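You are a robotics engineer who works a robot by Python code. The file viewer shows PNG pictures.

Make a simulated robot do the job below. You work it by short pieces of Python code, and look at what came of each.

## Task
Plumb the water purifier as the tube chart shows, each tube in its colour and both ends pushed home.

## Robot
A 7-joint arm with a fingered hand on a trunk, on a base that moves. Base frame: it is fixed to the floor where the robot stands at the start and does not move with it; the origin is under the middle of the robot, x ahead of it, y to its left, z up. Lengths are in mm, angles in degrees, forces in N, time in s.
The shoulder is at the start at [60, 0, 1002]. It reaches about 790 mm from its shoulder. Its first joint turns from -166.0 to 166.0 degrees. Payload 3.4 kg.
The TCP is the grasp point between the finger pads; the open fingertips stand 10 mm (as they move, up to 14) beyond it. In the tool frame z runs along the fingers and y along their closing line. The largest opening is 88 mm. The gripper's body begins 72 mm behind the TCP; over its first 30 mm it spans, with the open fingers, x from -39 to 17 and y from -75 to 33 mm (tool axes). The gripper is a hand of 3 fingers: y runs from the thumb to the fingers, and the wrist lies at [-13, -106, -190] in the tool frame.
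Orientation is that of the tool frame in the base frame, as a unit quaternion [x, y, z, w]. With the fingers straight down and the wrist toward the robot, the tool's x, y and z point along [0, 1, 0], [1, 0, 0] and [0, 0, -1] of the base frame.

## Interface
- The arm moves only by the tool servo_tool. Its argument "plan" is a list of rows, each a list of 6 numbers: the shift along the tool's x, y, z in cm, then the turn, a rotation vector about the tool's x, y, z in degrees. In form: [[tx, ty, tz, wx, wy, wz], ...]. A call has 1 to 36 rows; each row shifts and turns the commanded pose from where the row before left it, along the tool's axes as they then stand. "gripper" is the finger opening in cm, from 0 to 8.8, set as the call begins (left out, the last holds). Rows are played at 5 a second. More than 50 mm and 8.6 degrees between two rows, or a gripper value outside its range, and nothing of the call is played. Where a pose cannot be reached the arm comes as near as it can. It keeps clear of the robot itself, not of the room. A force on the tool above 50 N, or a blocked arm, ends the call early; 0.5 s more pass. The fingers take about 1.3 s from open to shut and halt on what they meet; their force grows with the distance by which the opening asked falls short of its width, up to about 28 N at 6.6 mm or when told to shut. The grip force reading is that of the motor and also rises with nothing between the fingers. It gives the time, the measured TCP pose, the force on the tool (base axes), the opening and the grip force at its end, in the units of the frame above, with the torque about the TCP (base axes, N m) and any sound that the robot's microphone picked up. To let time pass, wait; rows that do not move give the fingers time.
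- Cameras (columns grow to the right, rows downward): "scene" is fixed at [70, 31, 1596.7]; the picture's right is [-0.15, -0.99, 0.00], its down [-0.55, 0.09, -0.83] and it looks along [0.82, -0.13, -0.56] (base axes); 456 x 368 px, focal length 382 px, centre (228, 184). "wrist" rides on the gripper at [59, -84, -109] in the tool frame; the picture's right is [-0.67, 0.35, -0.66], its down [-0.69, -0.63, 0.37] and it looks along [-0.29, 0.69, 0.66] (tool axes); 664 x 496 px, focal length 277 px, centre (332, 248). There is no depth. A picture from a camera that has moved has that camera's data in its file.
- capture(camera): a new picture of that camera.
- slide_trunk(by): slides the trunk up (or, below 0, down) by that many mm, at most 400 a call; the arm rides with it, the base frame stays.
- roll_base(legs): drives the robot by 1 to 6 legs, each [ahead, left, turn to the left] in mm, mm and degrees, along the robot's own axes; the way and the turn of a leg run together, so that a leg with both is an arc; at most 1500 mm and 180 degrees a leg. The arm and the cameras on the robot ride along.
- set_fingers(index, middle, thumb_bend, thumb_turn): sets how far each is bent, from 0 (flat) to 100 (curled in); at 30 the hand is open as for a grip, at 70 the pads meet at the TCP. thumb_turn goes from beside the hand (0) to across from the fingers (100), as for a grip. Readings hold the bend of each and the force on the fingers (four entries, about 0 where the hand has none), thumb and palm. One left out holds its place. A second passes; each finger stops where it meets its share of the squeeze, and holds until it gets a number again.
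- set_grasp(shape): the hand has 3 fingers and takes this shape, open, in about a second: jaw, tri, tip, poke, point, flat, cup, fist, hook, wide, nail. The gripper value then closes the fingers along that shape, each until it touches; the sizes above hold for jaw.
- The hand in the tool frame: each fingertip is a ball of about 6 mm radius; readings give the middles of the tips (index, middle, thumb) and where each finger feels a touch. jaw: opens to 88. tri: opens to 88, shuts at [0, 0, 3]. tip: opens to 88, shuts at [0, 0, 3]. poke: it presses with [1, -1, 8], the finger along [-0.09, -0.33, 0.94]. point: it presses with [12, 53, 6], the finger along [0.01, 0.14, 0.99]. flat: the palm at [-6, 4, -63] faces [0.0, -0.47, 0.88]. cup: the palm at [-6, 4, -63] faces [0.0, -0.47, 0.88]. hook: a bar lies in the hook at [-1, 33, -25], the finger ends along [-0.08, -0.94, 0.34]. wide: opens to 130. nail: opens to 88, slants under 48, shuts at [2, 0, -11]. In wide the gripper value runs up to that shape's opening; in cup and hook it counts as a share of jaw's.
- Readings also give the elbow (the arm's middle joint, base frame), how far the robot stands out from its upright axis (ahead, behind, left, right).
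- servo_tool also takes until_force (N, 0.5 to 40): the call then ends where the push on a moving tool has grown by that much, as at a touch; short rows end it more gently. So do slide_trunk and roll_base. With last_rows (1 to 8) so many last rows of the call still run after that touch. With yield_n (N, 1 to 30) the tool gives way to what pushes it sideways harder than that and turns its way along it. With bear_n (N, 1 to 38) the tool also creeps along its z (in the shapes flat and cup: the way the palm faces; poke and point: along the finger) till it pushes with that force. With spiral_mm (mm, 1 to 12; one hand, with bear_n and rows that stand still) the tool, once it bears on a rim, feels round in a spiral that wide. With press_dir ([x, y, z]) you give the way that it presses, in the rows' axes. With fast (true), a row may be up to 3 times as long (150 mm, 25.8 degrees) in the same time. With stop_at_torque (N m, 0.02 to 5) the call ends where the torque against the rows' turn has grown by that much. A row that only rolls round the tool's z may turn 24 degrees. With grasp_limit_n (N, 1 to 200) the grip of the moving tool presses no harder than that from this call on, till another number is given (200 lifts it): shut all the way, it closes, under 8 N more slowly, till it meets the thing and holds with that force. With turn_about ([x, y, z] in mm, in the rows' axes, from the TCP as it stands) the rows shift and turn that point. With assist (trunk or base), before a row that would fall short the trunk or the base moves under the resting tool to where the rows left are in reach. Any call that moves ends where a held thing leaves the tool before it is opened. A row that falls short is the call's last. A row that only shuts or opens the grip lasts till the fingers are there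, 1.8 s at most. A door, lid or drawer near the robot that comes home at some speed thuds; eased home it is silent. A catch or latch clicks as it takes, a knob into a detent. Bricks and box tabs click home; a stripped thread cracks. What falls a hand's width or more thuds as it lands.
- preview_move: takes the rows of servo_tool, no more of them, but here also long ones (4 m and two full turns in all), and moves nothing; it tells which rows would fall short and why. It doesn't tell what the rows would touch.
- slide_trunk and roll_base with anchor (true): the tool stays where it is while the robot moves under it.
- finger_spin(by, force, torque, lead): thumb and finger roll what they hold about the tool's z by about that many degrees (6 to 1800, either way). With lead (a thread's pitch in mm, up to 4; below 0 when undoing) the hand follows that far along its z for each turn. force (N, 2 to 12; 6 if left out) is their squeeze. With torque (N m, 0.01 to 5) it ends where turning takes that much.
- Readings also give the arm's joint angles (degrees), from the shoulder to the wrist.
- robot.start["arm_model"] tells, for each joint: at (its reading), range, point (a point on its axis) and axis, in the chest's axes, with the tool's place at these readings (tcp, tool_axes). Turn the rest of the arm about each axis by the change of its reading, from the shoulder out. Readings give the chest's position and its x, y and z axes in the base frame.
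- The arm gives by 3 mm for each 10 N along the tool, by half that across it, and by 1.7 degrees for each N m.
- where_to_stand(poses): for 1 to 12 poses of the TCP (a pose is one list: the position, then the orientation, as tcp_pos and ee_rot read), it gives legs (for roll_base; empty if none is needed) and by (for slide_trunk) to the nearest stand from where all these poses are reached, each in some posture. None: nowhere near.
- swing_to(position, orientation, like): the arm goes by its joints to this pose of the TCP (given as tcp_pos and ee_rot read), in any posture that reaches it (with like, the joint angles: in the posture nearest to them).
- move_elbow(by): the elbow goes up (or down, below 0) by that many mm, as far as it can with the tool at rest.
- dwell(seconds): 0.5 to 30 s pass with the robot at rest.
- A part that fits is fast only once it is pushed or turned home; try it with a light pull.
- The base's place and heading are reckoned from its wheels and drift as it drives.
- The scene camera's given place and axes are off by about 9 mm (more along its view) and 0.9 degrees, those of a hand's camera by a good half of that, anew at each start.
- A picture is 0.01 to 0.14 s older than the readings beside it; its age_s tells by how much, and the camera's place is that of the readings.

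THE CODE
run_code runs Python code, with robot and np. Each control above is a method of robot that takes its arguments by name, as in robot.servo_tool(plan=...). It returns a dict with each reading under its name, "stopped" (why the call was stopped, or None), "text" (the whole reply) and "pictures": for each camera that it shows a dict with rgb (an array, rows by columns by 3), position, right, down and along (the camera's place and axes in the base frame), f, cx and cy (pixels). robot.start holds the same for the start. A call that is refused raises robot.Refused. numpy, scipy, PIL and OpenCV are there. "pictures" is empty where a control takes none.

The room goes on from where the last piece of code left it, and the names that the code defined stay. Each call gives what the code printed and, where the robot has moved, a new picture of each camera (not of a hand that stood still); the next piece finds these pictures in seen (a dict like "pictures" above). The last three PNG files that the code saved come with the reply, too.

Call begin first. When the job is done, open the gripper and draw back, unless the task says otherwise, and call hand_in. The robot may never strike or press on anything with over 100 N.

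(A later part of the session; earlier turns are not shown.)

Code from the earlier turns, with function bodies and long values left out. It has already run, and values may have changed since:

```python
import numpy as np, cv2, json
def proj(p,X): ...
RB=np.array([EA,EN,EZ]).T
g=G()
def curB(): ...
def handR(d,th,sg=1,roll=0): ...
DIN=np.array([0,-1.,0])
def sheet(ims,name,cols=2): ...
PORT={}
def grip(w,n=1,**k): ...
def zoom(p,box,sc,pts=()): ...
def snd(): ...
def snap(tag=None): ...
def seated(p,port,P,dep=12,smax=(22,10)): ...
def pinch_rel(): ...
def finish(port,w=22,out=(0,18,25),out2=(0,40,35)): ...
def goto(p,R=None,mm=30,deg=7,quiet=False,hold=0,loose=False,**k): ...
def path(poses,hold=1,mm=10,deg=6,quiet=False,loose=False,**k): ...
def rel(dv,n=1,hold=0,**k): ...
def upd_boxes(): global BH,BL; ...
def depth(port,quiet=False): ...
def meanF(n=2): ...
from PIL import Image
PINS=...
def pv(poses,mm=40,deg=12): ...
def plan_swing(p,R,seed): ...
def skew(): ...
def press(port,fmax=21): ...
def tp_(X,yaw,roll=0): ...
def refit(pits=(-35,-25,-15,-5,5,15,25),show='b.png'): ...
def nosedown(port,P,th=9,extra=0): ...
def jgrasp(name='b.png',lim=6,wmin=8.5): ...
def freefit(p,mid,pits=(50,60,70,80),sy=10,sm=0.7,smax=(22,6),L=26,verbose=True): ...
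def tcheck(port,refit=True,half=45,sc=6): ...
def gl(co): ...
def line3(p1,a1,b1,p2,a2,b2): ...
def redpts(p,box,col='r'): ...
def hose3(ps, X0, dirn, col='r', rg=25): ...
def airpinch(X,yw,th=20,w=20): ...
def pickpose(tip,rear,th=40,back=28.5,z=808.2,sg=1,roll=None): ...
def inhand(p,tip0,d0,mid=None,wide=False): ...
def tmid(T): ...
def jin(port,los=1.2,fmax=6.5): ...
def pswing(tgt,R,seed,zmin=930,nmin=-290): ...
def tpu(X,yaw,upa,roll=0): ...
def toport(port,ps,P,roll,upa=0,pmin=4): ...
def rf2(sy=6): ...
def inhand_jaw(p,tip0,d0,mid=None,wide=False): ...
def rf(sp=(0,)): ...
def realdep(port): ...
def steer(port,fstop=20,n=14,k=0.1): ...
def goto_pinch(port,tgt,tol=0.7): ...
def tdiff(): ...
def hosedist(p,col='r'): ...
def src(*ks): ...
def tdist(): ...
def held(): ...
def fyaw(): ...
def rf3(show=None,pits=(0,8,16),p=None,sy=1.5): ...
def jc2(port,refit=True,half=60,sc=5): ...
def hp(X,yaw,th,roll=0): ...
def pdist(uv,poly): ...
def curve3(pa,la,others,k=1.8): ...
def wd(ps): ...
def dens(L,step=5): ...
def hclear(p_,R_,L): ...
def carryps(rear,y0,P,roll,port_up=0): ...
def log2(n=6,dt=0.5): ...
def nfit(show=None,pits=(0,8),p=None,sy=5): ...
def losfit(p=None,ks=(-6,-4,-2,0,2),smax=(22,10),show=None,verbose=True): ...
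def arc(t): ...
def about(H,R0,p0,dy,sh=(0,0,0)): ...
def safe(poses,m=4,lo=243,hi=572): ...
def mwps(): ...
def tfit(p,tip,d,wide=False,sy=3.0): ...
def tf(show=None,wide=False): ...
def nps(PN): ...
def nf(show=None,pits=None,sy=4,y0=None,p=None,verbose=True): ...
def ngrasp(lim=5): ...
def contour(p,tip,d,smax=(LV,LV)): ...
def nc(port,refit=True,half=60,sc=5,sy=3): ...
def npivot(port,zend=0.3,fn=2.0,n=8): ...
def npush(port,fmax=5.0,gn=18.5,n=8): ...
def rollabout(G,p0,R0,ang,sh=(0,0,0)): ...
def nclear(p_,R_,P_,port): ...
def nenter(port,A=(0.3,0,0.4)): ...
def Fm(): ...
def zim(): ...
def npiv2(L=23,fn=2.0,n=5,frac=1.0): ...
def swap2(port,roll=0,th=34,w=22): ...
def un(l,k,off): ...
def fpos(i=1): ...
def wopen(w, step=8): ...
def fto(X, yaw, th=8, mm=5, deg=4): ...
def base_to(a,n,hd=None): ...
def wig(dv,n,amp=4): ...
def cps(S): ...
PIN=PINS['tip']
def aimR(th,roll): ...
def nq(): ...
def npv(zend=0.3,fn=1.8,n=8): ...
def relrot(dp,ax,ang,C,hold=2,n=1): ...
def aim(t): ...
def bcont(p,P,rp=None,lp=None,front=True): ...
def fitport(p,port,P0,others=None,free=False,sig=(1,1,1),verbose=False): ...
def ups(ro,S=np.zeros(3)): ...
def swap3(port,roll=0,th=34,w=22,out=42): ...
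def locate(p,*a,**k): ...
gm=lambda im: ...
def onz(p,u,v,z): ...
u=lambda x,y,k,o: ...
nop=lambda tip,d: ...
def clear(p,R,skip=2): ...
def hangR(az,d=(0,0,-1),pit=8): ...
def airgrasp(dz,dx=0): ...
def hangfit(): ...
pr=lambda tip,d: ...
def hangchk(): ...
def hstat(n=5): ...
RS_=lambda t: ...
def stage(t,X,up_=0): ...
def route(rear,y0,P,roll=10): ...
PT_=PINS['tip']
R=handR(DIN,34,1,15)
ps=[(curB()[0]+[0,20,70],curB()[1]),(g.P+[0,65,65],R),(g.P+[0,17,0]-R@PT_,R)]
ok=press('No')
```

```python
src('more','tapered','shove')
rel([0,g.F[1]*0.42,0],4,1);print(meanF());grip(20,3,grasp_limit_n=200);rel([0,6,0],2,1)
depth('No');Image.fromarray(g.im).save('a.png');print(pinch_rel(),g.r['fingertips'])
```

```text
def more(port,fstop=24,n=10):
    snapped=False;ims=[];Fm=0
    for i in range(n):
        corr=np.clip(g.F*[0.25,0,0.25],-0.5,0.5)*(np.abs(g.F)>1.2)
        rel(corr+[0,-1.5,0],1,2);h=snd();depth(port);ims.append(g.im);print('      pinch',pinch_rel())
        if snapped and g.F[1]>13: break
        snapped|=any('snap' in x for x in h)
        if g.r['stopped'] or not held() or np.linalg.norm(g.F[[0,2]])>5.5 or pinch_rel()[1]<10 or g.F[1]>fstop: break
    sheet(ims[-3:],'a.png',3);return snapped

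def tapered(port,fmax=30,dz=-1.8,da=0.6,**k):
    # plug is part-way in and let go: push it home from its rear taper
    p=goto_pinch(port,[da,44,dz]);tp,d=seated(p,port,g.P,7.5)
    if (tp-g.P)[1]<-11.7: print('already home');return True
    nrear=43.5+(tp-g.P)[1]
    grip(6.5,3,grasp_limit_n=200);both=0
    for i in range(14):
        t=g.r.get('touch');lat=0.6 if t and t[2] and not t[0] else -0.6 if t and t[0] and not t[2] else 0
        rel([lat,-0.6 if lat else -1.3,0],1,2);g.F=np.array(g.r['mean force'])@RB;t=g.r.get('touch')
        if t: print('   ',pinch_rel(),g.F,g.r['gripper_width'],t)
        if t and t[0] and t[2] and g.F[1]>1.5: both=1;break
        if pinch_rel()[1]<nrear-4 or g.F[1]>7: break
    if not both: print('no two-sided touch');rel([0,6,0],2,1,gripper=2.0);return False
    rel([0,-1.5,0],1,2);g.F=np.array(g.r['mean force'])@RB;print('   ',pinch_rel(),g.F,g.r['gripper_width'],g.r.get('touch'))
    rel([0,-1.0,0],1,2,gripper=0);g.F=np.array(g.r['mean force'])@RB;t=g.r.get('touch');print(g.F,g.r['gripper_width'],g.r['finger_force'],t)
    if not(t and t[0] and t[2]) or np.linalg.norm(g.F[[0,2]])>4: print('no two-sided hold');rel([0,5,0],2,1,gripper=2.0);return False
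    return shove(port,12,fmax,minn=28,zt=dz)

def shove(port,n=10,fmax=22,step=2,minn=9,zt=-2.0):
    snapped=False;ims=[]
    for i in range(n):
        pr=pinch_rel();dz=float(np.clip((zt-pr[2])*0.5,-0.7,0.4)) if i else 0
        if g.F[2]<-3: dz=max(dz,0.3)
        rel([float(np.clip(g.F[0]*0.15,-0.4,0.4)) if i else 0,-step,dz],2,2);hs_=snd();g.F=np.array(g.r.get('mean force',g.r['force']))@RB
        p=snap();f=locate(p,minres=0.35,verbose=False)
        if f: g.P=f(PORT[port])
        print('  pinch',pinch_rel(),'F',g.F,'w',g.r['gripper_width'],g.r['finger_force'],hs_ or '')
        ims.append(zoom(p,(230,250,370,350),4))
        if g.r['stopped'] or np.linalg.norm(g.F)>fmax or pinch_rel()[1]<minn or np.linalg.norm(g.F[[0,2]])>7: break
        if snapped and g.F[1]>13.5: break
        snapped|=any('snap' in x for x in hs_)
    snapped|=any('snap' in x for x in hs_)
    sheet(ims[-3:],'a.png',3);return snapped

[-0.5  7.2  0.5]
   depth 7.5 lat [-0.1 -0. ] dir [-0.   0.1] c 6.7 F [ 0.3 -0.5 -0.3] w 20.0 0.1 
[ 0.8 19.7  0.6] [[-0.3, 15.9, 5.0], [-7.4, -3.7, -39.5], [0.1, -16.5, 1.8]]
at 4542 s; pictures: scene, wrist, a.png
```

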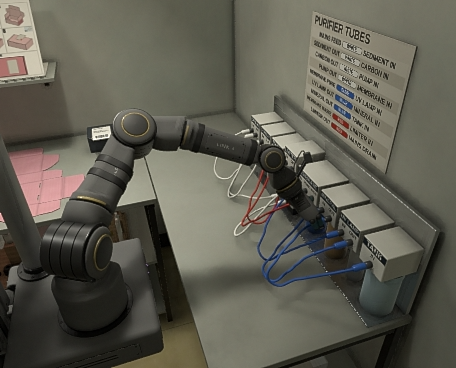

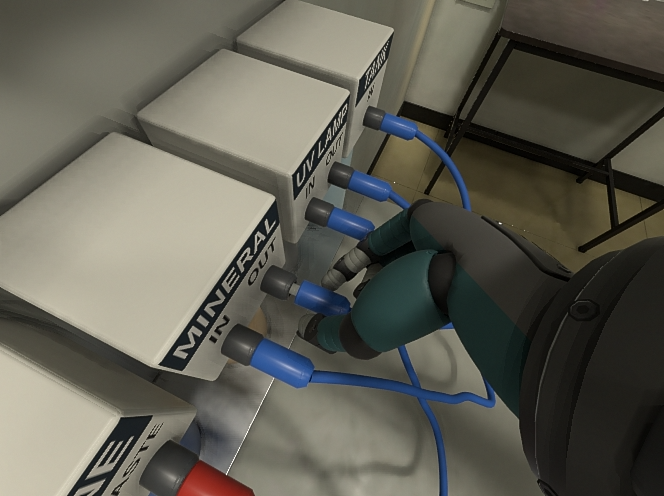

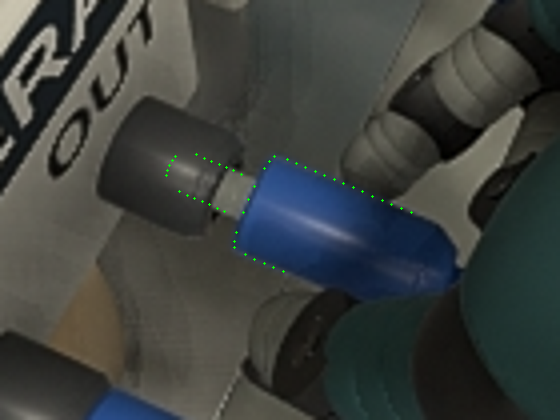

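```python
goto_pinch('No',[0.5,25.5,-0.2]);grip(0,4,grasp_limit_n=20);print(tdist(),meanF(),g.r['touch']);depth('No')
ok=press('No',fmax=20);print(ok,g.dep,tdist())
```

```text
pinch at [ 0.3 24.9  0.1]
21.5 [-0.6  0.7  0. ] [[0.8, 8.0, 3.4], None, [-0.6, -7.6, 2.2]]
   depth 7.3 lat [ 0. -0.] dir [ 0.1 -1.1] c 6.7 F [-0.6  0.7  0. ] w 9.2 20.1 
[-0.9  0.6 -0.1]
   depth 7.3 lat [ 0. -0.] dir [ 0.1 -1.1] c 6.6 F [-0.9  0.6 -0.1] w 9.2 20.0 
  dep 7.4 dir [ 0.6 -1.4] F [-0.8  3.3  0.1] pinch [-0.2 24.8  0.1] w 9.1 19.6 
  dep 7.5 dir [ 0.5 -0.6] F [ 0.4  5.1 -0. ] pinch [-0.3 24.3  0.1] w 9.0 20.2 
  dep 7.5 dir [ 0.5 -1. ] F [-0.7  8.5  0. ] pinch [-0.4 23.7 -0.1] w 9.0 20.4 
  dep 7.3 dir [ 0.6 -1.9] F [ 0.  11.2  0.2] pinch [-0.6 23.1 -0.1] w 9.0 20.2 
   depth 7.7 lat [ 0.1 -0.1] dir [ 1.7 -0.8] c 6.6 F [ 0.8 12.5  0.2] w 8.4 28.3 
  dep 7.6 dir [ 1.3 -0.7] F [ 1.1 14.   0.9] pinch [-0.7 22.7 -0.4] w 8.4 27.8 
  dep 7.8 dir [ 1.5 -0.5] F [ 0.1 17.7  0.4] pinch [-0.7 22.1 -0.1] w 8.1 28.1 
  dep 7.6 dir [ 1.2 -0.8] F [ 0.2 16.8  0.9] pinch [-0.8 19.7  0.3] w 7.8 28.5 
  dep 7.7 dir [ 1.5 -0.4] F [ 0.6 17.9  1.9] pinch [-0.9 19.1  0.2] w 7.7 27.4 
  dep 7.7 dir [ 1.3 -0. ] F [-0.5 19.2  1.7] pinch [-0.7 17.3  0.9] w 7.7 28.2 
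  dep 7.8 dir [1.6 0.4] F [-0.5 20.1  1.4] pinch [-0.7 16.4  0.9] w 7.9 28.0 
False 7.832670192795774 18.7
at 4556 s; pictures: scene, wrist, a.png
```

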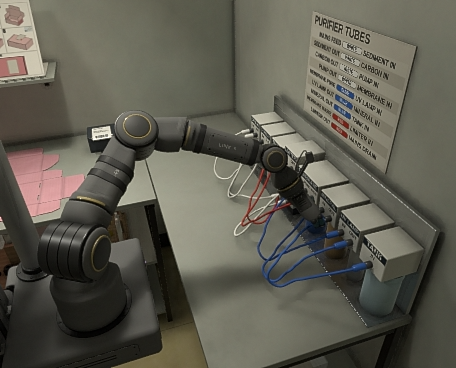

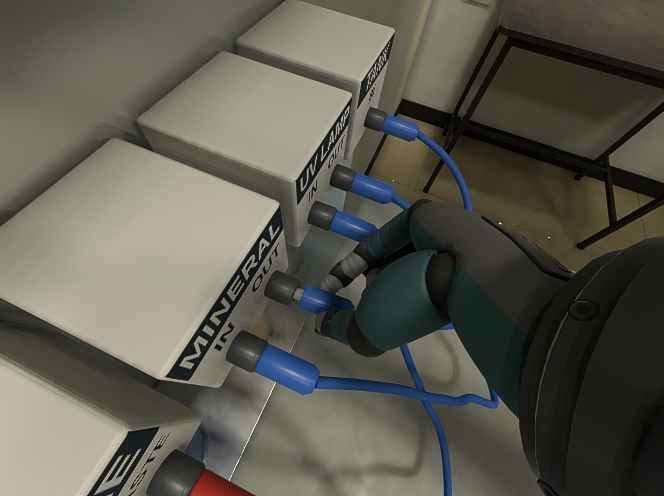

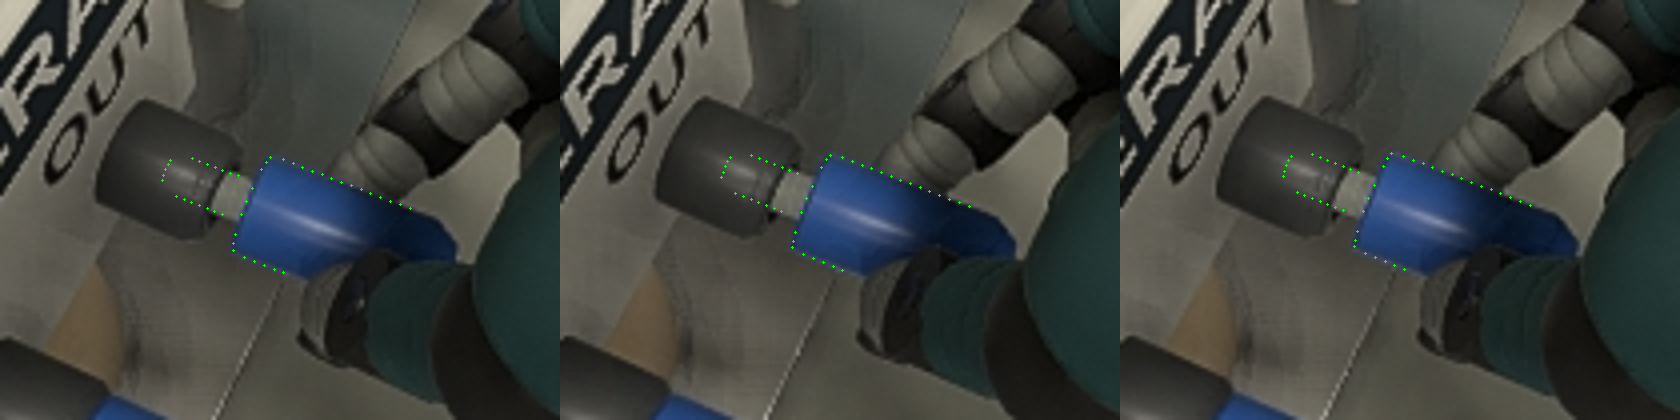

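```python
def rock(port,moves,fwd=0.0):
    snapped=False
    for da,dz in moves:
        rel([da,-fwd,dz],1,1);h=snd();depth(port);print('      pinch',pinch_rel(),tdist())
        if any('snap' in x for x in h) or g.dep>10.5: snapped=True;break
        if not held() or np.linalg.norm(g.F[[0,2]])>5.5 or pinch_rel()[1]<11.5: break
    Image.fromarray(g.im).save('a.png');return snapped
ok=rock('No',[(0.7,0),(0.7,0),(-0.7,0),(0,0.7),(0,0.7),(0,-0.7),(0,-0.7),(0,-0.7),(0,0.7)],0.25);print(ok)
```

```text
depth 7.8 lat [ 0.  -0.1] dir [1.4 0.2] c 6.3 F [-1.6 20.5  1.3] w 7.9 27.1 
      pinch [-0.6 16.2  0.9] 19.3
   depth 7.9 lat [ 0.1 -0.1] dir [1.8 0.9] c 7.7 F [-1.7 20.5  1.4] w 7.9 28.1 
      pinch [-0.6 16.1  1. ] 19.3
   depth 7.8 lat [ 0.1 -0.1] dir [ 1.4 -0.1] c 8.4 F [-0.4 21.8  2.3] w 7.9 28.0 
      pinch [-0.7 15.8  1. ] 19.3
   depth 7.9 lat [ 0.2 -0.1] dir [1.6 0.2] c 8.3 F [-1.3 22.1  0.1] w 7.9 28.1 
      pinch [-0.7 15.   1.1] 18.9
   depth 7.9 lat [ 0.1 -0.1] dir [ 1.8 -0.7] c 7.9 F [-1.4 19.6  0.6] w 7.8 28.1 
      pinch [-0.8 14.9  1.8] 18.5
   depth 7.9 lat [ 0.1 -0.1] dir [ 1.8 -1.1] c 8.3 F [-0.8 19.5  1.4] w 7.8 27.7 
      pinch [-0.9 14.9  1.8] 18.5
   depth 8.1 lat [ 0.1 -0.1] dir [1.9 0.4] c 8.2 F [-0.6 19.8  2.9] w 7.8 28.1 
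      pinch [-0.9 14.8  1.3] 18.5
   depth 8.1 lat [ 0.  -0.1] dir [1.7 0.2] c 8.4 F [ 0.6 20.   2.8] w 7.8 28.5 
      pinch [-0.9 14.8  1.3] 18.5
   depth 8.0 lat [ 0.1 -0.1] dir [ 1.7 -0. ] c 8.6 F [-0.2 19.8  2.3] w 7.8 28.1 
      pinch [-0.9 14.8  1.3] 18.5
False
at 4560 s; pictures: scene, wrist, a.png
```

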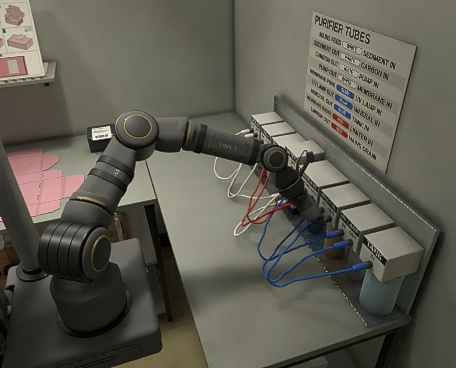

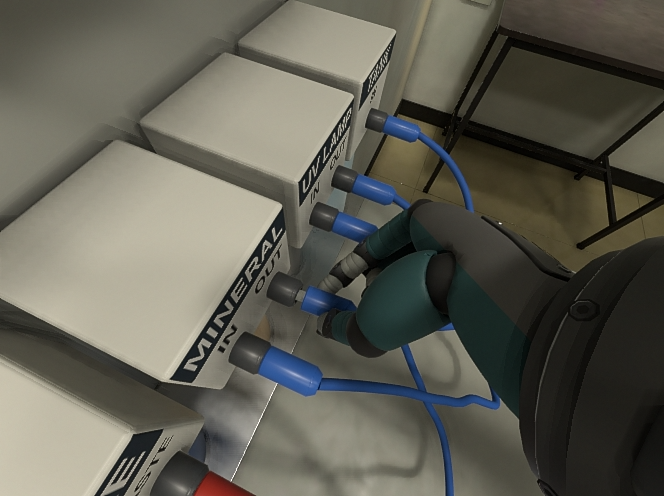

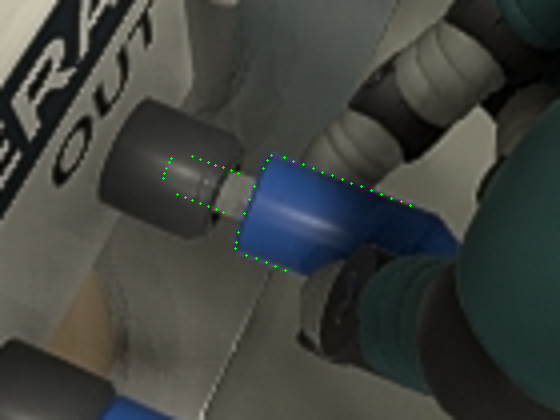

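```python
for i in range(6):
    ok=rock('No',[(0.8,0.4 if g.F[2]>1.2 else 0)],0.15)
    if ok or g.sd[0]*57.3<0.2 or abs(g.F[0])>5 or not held(): break
print(ok)
```

```text
depth 8.1 lat [ 0.1 -0.1] dir [1.8 0.2] c 7.6 F [-0.9 20.3  1.1] w 7.8 27.9 
      pinch [-0.8 14.7  1.5] 18.5
   depth 8.1 lat [ 0.  -0.1] dir [1.9 0.7] c 7.5 F [-2.5 20.7  1.3] w 7.8 27.5 
      pinch [-0.7 14.6  1.4] 18.5
   depth 8.1 lat [ 0.1 -0.1] dir [ 1.9 -0.4] c 8.6 F [-3.8 21.  -0.2] w 7.8 28.0 
      pinch [-0.7 14.4  1.9] 18.5
   depth 8.0 lat [ 0.5 -0.3] dir [1.1 0.1] c 8.4 F [-5.  21.5  1.3] w 7.8 28.2 
      pinch [-0.4 14.  -0. ] 19.8
   depth 8.2 lat [ 0.5 -0.2] dir [1.  0.6] c 10.2 F [-6.3 22.3  0.5] w 7.8 27.7 
      pinch [-0.1 13.7 -0.1] 19.8
False
at 4563 s; pictures: scene, wrist, a.png
```

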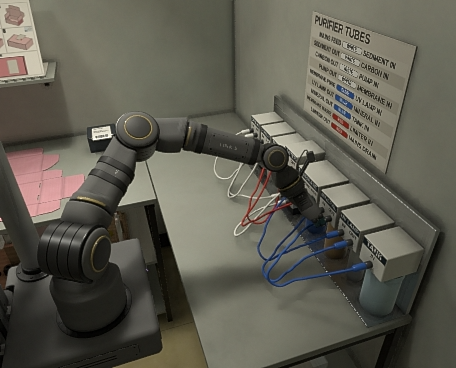

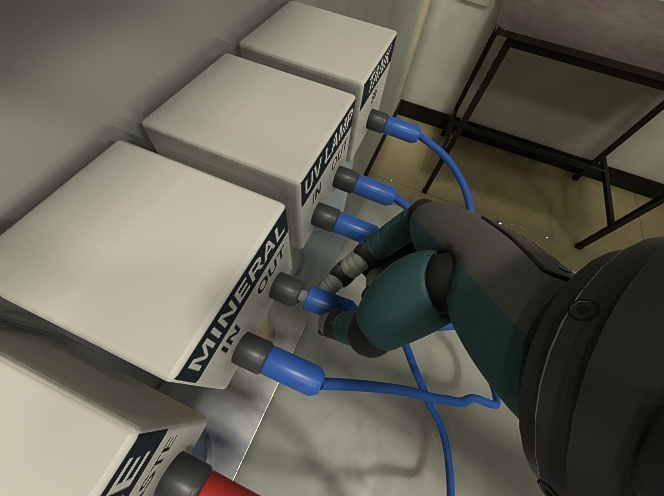

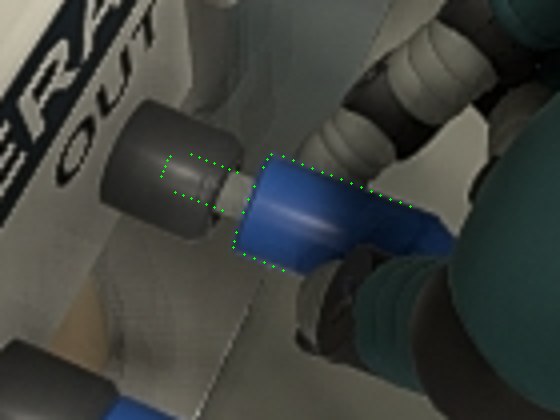

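```python
print(g.r['touch'],g.r['finger forces'],g.r['fingertips'],np.array(g.r['wrist_torque'])@RB,clear(*curB()))
rel([-3.2,g.F[1]*0.42,0],4,1);print(meanF(),g.r['touch'],g.r['finger forces']);grip(20,3,grasp_limit_n=200);rel([0,10,0],2,1)
depth('No');p=snap();cc=proj(p,g.P);Image.fromarray(gm(zoom(p,(int(cc[0]-90),int(cc[1]-60),int(cc[0]+110),int(cc[1]+110)),6))).save('a.png');print(pinch_rel(),g.P)
for n_ in ('Ni','Ui'):
    f=locate(p,minres=0.35,verbose=False);seated(p,n_,f(PORT[n_]),12)
```

```text
[[-0.9, 8.4, 2.3], None, [-9.1, -6.1, -0.1]] [30.6, 0.0, 0.0, 0.0, 25.3, 0.0] [[0.4, 11.1, 3.9], [-7.1, -2.0, -48.7], [-8.9, -8.7, 0.3]] [ 0.1  0.  -0.2] (6.1, 2, 26)
[-3.5  2.4  0.3] [[0.1, 7.9, 3.2], None, [-7.5, -6.0, 0.9]] [29.0, 0.0, 0.0, 0.1, 25.7, 0.0]
   depth 8.0 lat [-0. -0.] dir [-0.7 -0.3] c 7.3 F [ 0.2 -0.   0.3] w 19.0 0.2 
[ 1.8 24.8  2.2] [-492.1 -366.9  960.2]
seat [ -0.1 -12.6  -0. ] [  0.1 -57.3   1.5] 8.6
seat [  0.2 -12.3  -0.2] [  0.2 -57.3   1.9] 8.5
at 4567 s; pictures: scene, wrist, a.png
```

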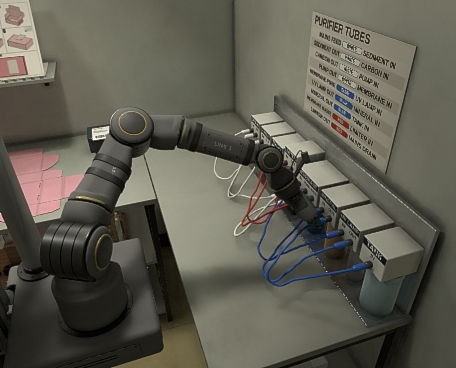

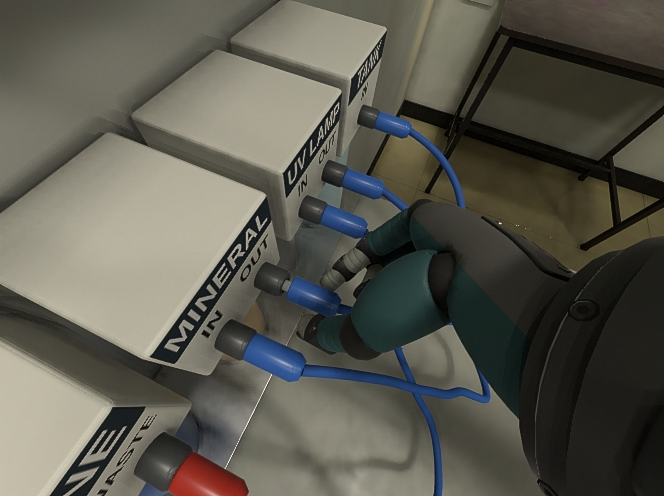

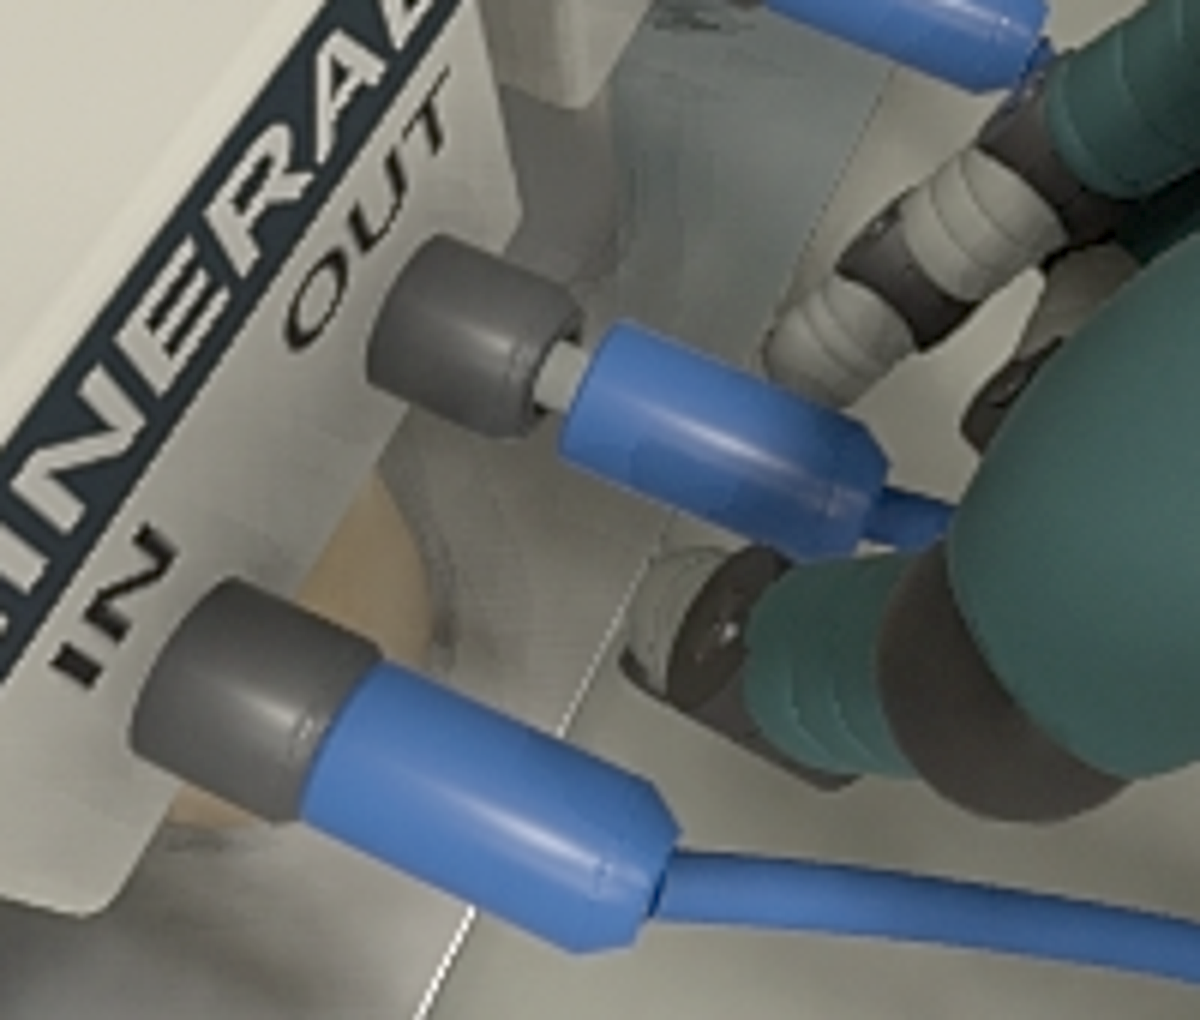

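```python
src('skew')
for th in (45,55,62):
    print(th,[(ro,clear(g.P+[0.5,24,-1]-handR(DIN,th,1,ro)@PIN,handR(DIN,th,1,ro)),clear(g.P+[0.5,15,-1]-handR(DIN,th,1,ro)@PIN,handR(DIN,th,1,ro))[0]) for ro in (10,15,20,25)])
R=handR(DIN,55,1,18);ps=[(curB()[0]+[0,5,22],curB()[1]),(g.P+[0.5,34,20]-R@PIN,R),(g.P+[0.5,15,0]-R@PIN,R)];print(wd(ps));pv(ps)
```

```text
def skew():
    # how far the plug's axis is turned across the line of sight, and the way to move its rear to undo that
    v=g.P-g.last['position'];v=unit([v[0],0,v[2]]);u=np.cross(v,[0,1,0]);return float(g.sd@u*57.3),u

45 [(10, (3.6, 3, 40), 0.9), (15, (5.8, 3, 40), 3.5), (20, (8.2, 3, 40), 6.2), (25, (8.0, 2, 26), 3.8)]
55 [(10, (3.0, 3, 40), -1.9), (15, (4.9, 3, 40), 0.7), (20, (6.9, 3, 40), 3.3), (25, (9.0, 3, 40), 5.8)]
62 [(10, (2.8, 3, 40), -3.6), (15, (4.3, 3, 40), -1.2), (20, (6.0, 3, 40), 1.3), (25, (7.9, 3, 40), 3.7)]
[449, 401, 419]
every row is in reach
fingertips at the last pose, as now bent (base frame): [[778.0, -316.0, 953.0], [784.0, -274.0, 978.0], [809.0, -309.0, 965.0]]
at 4567 s; pictures: scene, wrist
```

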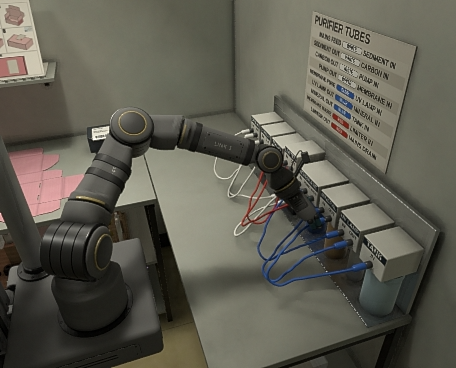

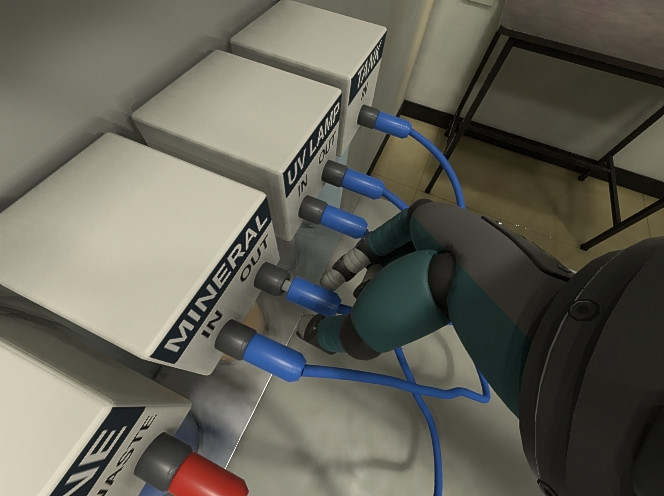

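```python
R=handR(DIN,55,1,20)
path([(curB()[0]+[0,4,16],curB()[1]),(g.P+[0.5,32,14]-R@PIN,R),(g.P+[0.5,25,0]-R@PIN,R)],mm=5,deg=4,hold=1,quiet=True,gripper=2.0)
print(meanF(),g.r['finger forces'])
goto_pinch('No',[0.6,25,-0.3]);grip(0,4,grasp_limit_n=20);print(tdist(),meanF(),g.r['touch'],g.r['fingertips']);depth('No');Image.fromarray(gm(g.im)).save('a.png')
```

```text
[0.1 0.1 0.1] [0.0, 0.0, 0.0, 0.0, 0.1, 0.1]
pinch at [ 0.5 25.5 -0.6]
21.1 [-1.1  1.3  0.2] [[1.1, 7.0, 2.9], None, [1.0, -7.9, 1.9]] [[-0.1, 9.7, 3.5], [-6.7, -1.9, -48.5], [-0.3, -11.4, 1.8]]
   depth 8.1 lat [0.1 0.1] dir [ 0.4 -0.7] c 10.0 F [-1.1  1.3  0.2] w 8.0 19.4
at 4573 s; pictures: scene, wrist, a.png
```

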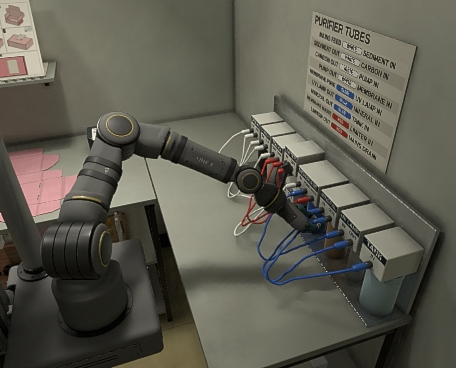

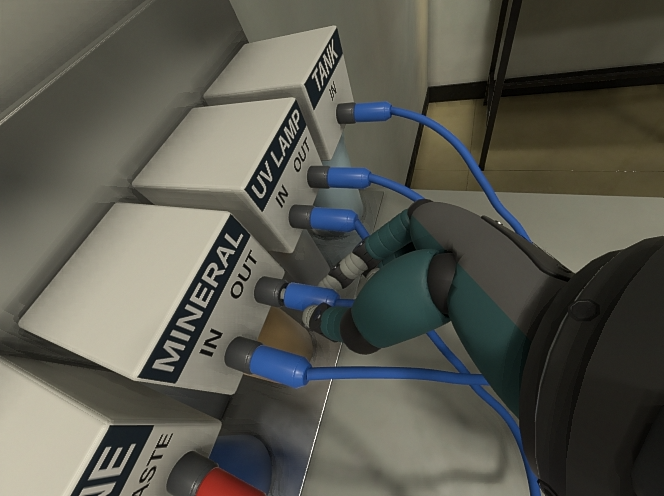

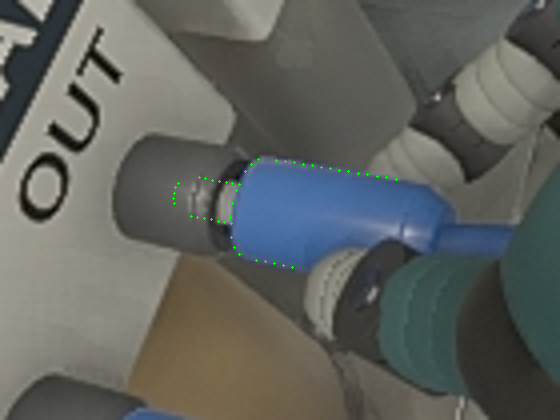

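```python
def push2(port,n=14,fstop=24,step=1.3):
    snapped=False;ims=[];full=False
    for i in range(n):
        if not full and g.F[1]>7: grip(0,2,grasp_limit_n=200);full=True
        s,uu=skew();corr=np.clip(g.F*[0.15,0,0.15],-0.4,0.4)*(np.abs(g.F)>1.0)
        if abs(s)>0.6 and np.linalg.norm(g.F[[0,2]])<3.5: corr=corr*0.3+uu*np.clip(s*0.4,-0.6,0.6)
        rel(corr+[0,-step,0],1,2);h=snd();depth(port,quiet=True);ims.append(g.im)
        Ft=np.array(g.r['fingertips']);dlt=curB()[1]@(Ft[2]-Ft[0])
        print('dep',round(g.dep,1),'skew',round(skew()[0],1),'F',g.F,'pinch',pinch_rel(),'thumb-index',dlt,'w',g.r['gripper_width'],g.r['finger_force'],h or '')
        if snapped and g.F[1]>13: break
        snapped|=any('snap' in x for x in h)
        if g.r['stopped'] or not held() or np.linalg.norm(g.F[[0,2]])>6 or pinch_rel()[1]<13 or g.F[1]>fstop: break
    sheet(ims[-3:],'a.png',3);return snapped
ok=push2('No');print(ok)
```

```text
dep 8.1 skew 0.6 F [-1.2  3.3  0.4] pinch [ 0.2 24.8 -0.8] thumb-index [19.6  1.5  8. ] w 8.1 20.5 
dep 8.2 skew 0.6 F [-0.7  4.   0.1] pinch [ 0.2 24.8 -0.8] thumb-index [19.6  1.5  8. ] w 8.1 20.2 
dep 5.9 skew 0.6 F [-0.7  6.9  0.1] pinch [-0.3 24.3 -0.7] thumb-index [19.2  1.8  7.4] w 8.1 19.8 
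dep 6.1 skew 0.8 F [-1.1  9.5 -0.2] pinch [-0.2 24.1 -0.5] thumb-index [20.1  0.9  6.9] w 8.1 20.4 
dep 7.4 skew 1.3 F [-1.7 12.8 -0.4] pinch [-0.  23.6 -0.6] thumb-index [18.6  2.6  7. ] w 6.6 27.4 
   ** 4577.7 heard: snap
dep 11.0 skew 1.2 F [-1.6 12.   0.1] pinch [ 0.3 21.3 -0.7] thumb-index [18.1  3.3  7.8] w 6.6 28.0 ['heard: snap']
dep 12.0 skew 0.7 F [-2.3 10.1 -0.5] pinch [ 0.6 20.1 -0.8] thumb-index [18.1  3.3  7.8] w 6.6 27.3 
dep 12.2 skew 0.3 F [-1.8 11.8 -0.1] pinch [ 0.7 19.9 -1. ] thumb-index [18.1  3.3  7.8] w 6.6 27.8 
dep 12.1 skew 0.5 F [-1.5 15.1 -0.3] pinch [ 0.5 19.3 -1. ] thumb-index [18.7  3.   7.5] w 6.6 28.2 
True
at 4580 s; pictures: scene, wrist, a.png
```

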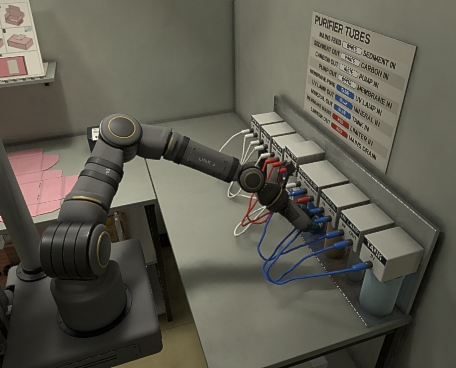

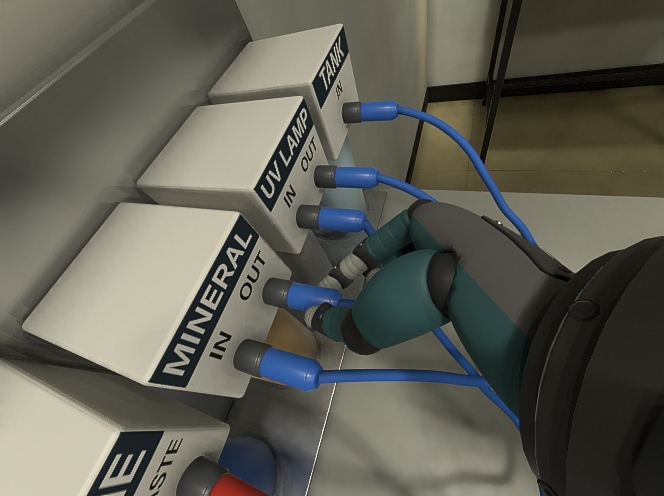

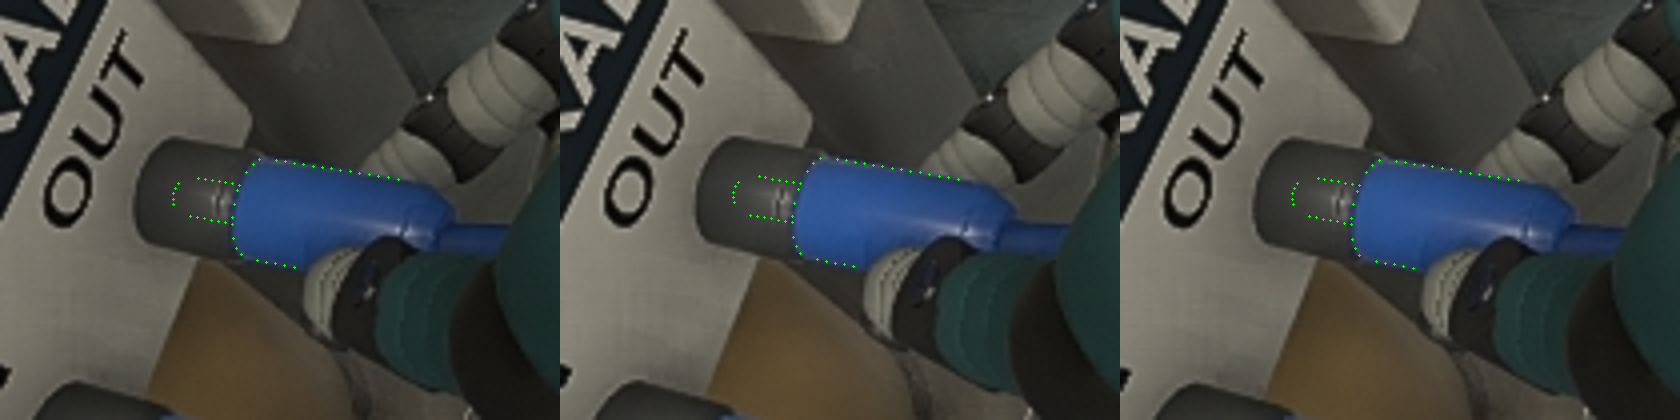

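```python
for i in range(10):
    rel([0,1.6,0],1,2);depth('No',quiet=True)
    if g.F[1]<-3.5: break
print('pull',g.F,round(g.dep,1))
for i in range(10):
    rel([0,-1.6,0],1,2);depth('No',quiet=True)
    if g.F[1]>12: break
print('push',g.F,round(g.dep,1))
finish('No',w=20);upd_boxes()
```

```text
pull [-0.9 -6.  -0.1] 12.3
push [-1.5 13.2 -0.5] 12.4
seat [ -0.1 -11.9   0.1] [ -0.9 -57.3  -0.6] 11.6
DONE ['Mp', 'Ui', 'Po', 'Mi', 'Pi', 'Co', 'So', 'Ci', 'Dr', 'Lo', 'Fe', 'Si', 'Mw', 'Li', 'Uo', 'Ni', 'Ti', 'No']
at 4597 s; pictures: scene, wrist, b.png
```

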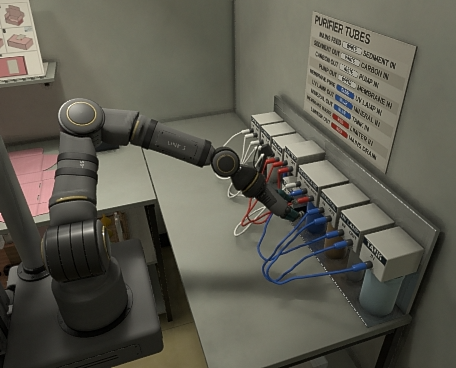

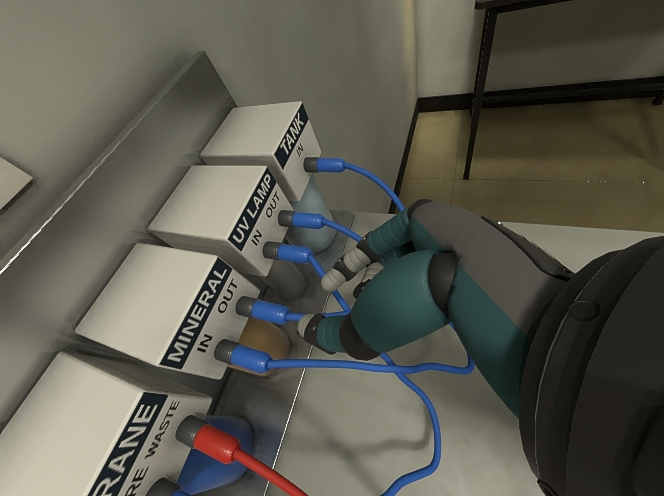

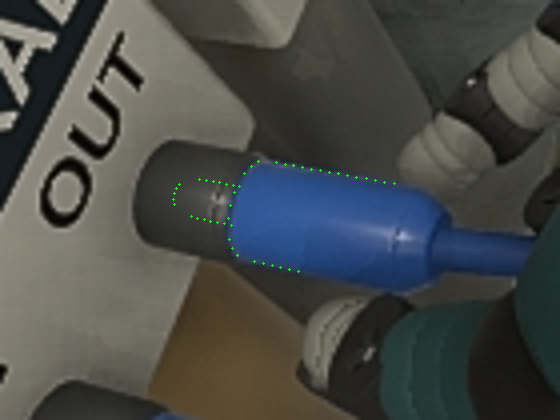

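```python
R=handR(DIN,26,1,0)
ps=[(np.array([-560,-300,1050.]),handR(DIN,40,1,10)),(np.array([-600,-332,1022.]),R)];print(wd(ps));path(safe(ps),mm=15,deg=6,hold=2)
SEAT={}
def inspect(ports,name):
    p=snap();f=locate(p,minres=0.35,rng=12,verbose=False);ims=[]
    for n_ in ports:
        P=f(PORT[n_]) if f else PORT[n_]+g.shift
        print(n_,bool(f),end=' ');tp,d=seated(p,n_,P,12);SEAT[n_]=-(tp-P)[1]
        cc=proj(p,P+[0,6,0]);im=gm(zoom(p,(int(cc[0]-36),int(cc[1]-30),int(cc[0]+36),int(cc[1]+30)),6)).copy();cv2.putText(im,n_,(8,30),0,1,(255,255,0),2);ims.append(im)
    sheet(ims,name,min(4,len(ims)));return p
inspect(['Ti','Uo','Ui'],'a.png')
ps=[(np.array([-510,-332,1022.]),R)];path(safe(ps),mm=15,hold=2,quiet=True);inspect(['No','Ni'],'b.png')
```

```text
[397, 458]
t 4599.4 B [-599.3 -333.4 1022.6] F [-0.3 -0.4  0.4] w 19.9 ff 0.0 q [-55.  57. -73.  88.  20.  44.  93.] 
Ti True seat [  0.7 -10.6  -0.5] [ -3.  -57.2   2.6] 9.5
Uo True seat [  0.2 -11.7  -0.2] [ -1.4 -57.3   1.8] 8.9
Ui True seat [  0.  -12.4  -0.1] [ -0.7 -57.3   2.1] 8.7
No True seat [  0.2 -12.   -0.1] [ -0.6 -57.3   0.7] 9.4
Ni True seat [  0.  -12.8  -0.1] [  0.  -57.3   2.4] 9.5
at 4601 s; pictures: scene, wrist, a.png, b.png
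```

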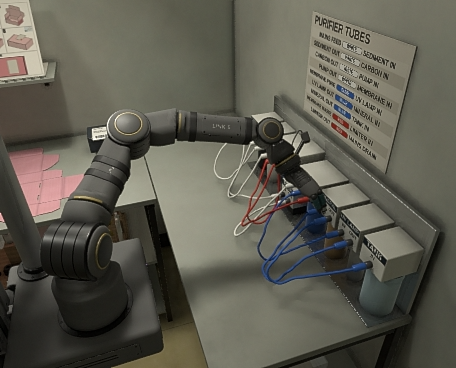

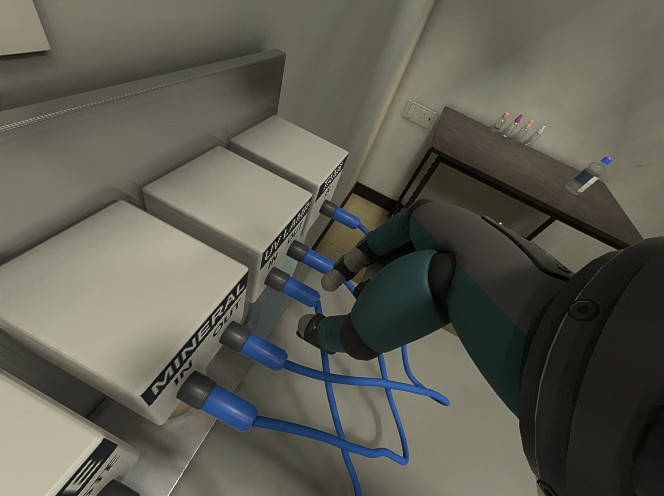

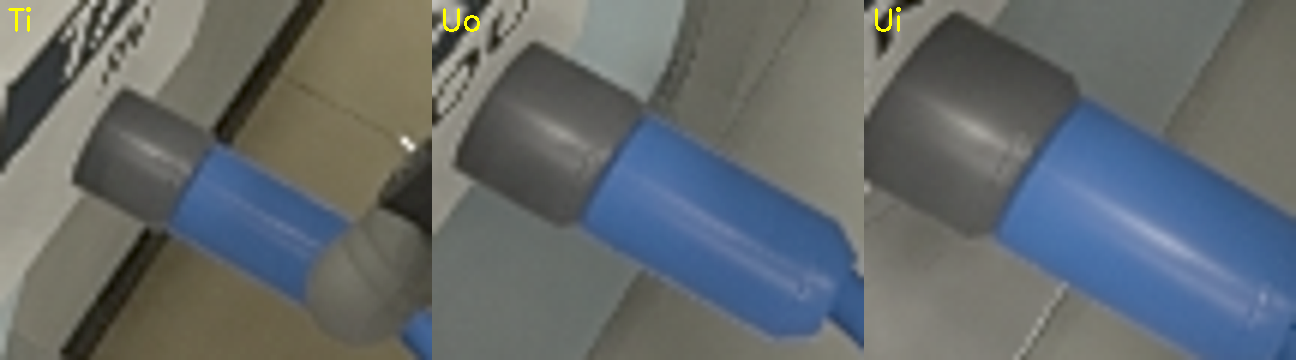

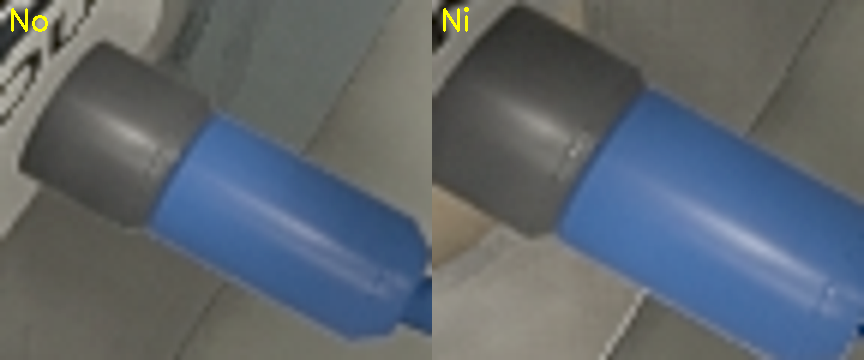

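```python
goto([-510,-325,1045],R,quiet=True)
g.r=robot.roll_base(legs=[base_to(-400,268)]);print(g.r['stopped'],curB()[0])
path(safe([(np.array([-392,-332,1022.]),R)]),mm=15,hold=2,quiet=True);inspect(['Mw','Mp','Mi'],'a.png')
path(safe([(np.array([-340,-325,1045.]),R),(np.array([-272,-332,1042.]),R)]),mm=15,hold=2,quiet=True);inspect(['Lo','Li'],'b.png')
```

```text
None [-351.9 -325.2 1043.6]
Mw True seat [  0.1 -12.5  -0.1] [ -0.  -57.3   2. ] 7.9
Mp True seat [ -0.1 -12.2  -0. ] [  0.2 -57.3   1.2] 9.1
Mi True seat [ -0.3 -12.5   0. ] [ -0.7 -57.3   0.2] 8.4
locate: too few 1
Lo False seat [  0.1 -15.4  -0.2] [  1.4 -57.3   0.4] 8.4
Li False seat [ -0.3 -16.4   0. ] [ -0.2 -57.3   0.7] 11.8
at 4607 s; pictures: scene, wrist, a.png, b.png
```

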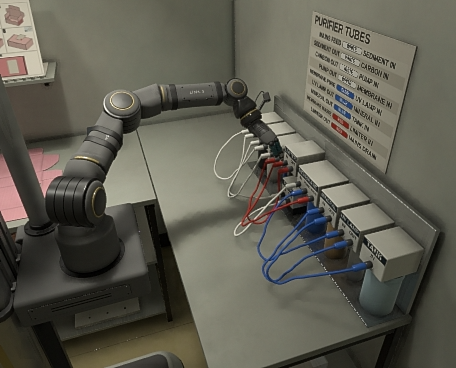

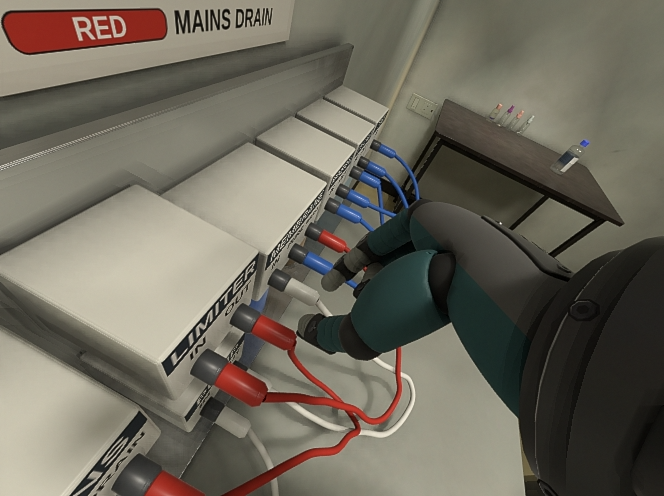

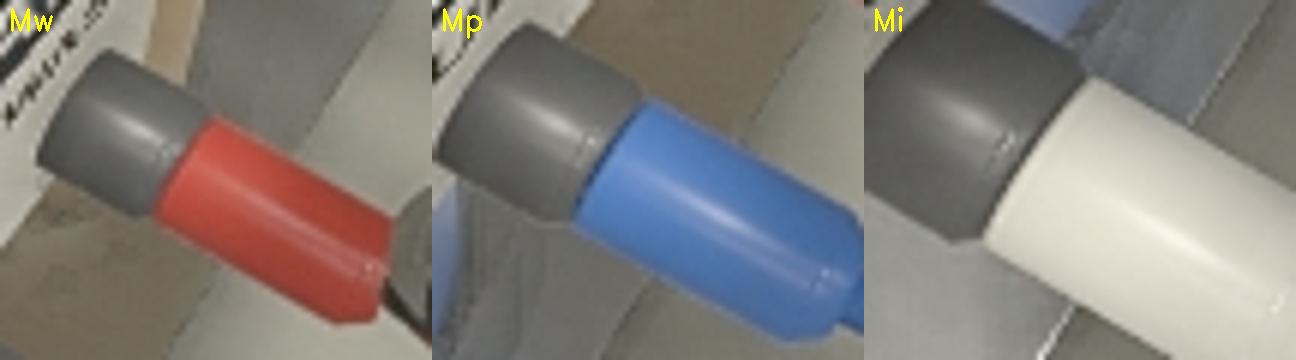

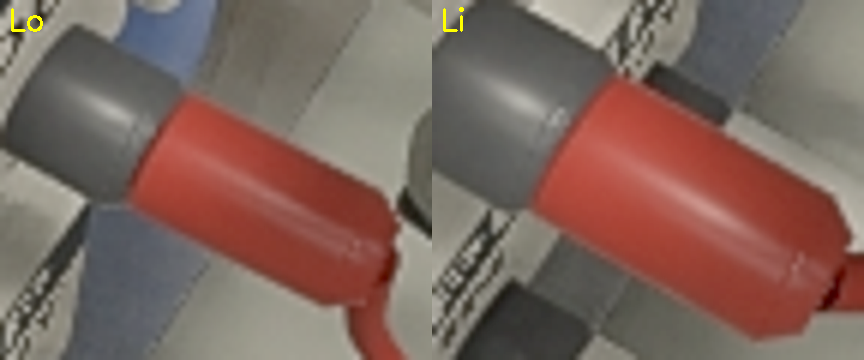

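```python
print({k:np.round(v[0]) for k,v in PORT.items()})
goto([-272,-320,1050],R,quiet=True)
g.r=robot.roll_base(legs=[base_to(-215,268)]);print(g.r['stopped'],curB()[0])
names=sorted(['Fe','Dr','Ci','Co','Si','So'],key=lambda k:PORT[k][0]);print(names)
for pr_,nm in ((names[:2],'a.png'),(names[2:4],'b.png'),(names[4:],'c.png')):
    a_=PORT[pr_[0]][0]-8
    path(safe([(np.array([a_,-330,1030.]),R)]),mm=15,hold=2,quiet=True);inspect(pr_,nm)
```

```text
{'Ci': np.float64(62.0), 'Co': np.float64(24.0), 'Si': np.float64(-33.0), 'So': np.float64(-71.0), 'Fe': np.float64(-128.0), 'Dr': np.float64(-166.0), 'Li': np.float64(-223.0), 'Lo': np.float64(-261.0), 'Pi': np.float64(-223.0), 'Po': np.float64(-261.0), 'Mi': np.float64(-316.0), 'Mp': np.float64(-354.0), 'Mw': np.float64(-392.0), 'Ni': np.float64(-448.0), 'No': np.float64(-486.0), 'Ui': np.float64(-544.0), 'Uo': np.float64(-582.0), 'Ti': np.float64(-658.0)}
None [ -90.1 -319.7 1051. ]
['Dr', 'Fe', 'So', 'Si', 'Co', 'Ci']
locate: too few 0
Dr False seat [-0.3 -5.7  0.1] [  1.1 -57.3   0.6] 15.3
Fe False seat [ -0.5 -13.6   0.1] [  1.4 -57.3   0.6] 18.1
locate: too few 0
So False seat [ 0.6 -5.3 -0.2] [  6.6 -56.8  -3.3] 24.1
Si False seat [-0.2 -6.7  0.1] [  4.5 -57.1  -1.6] 21.3
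locate: too few 0
Co False seat [ 0.5 -6.8 -0.2] [  4.8 -57.1  -1.9] 20.6
Ci False seat [-0.1 -7.5  0.1] [  4.6 -57.1  -1.3] 22.5
at 4615 s; pictures: scene, wrist, a.png, b.png, c.png
```

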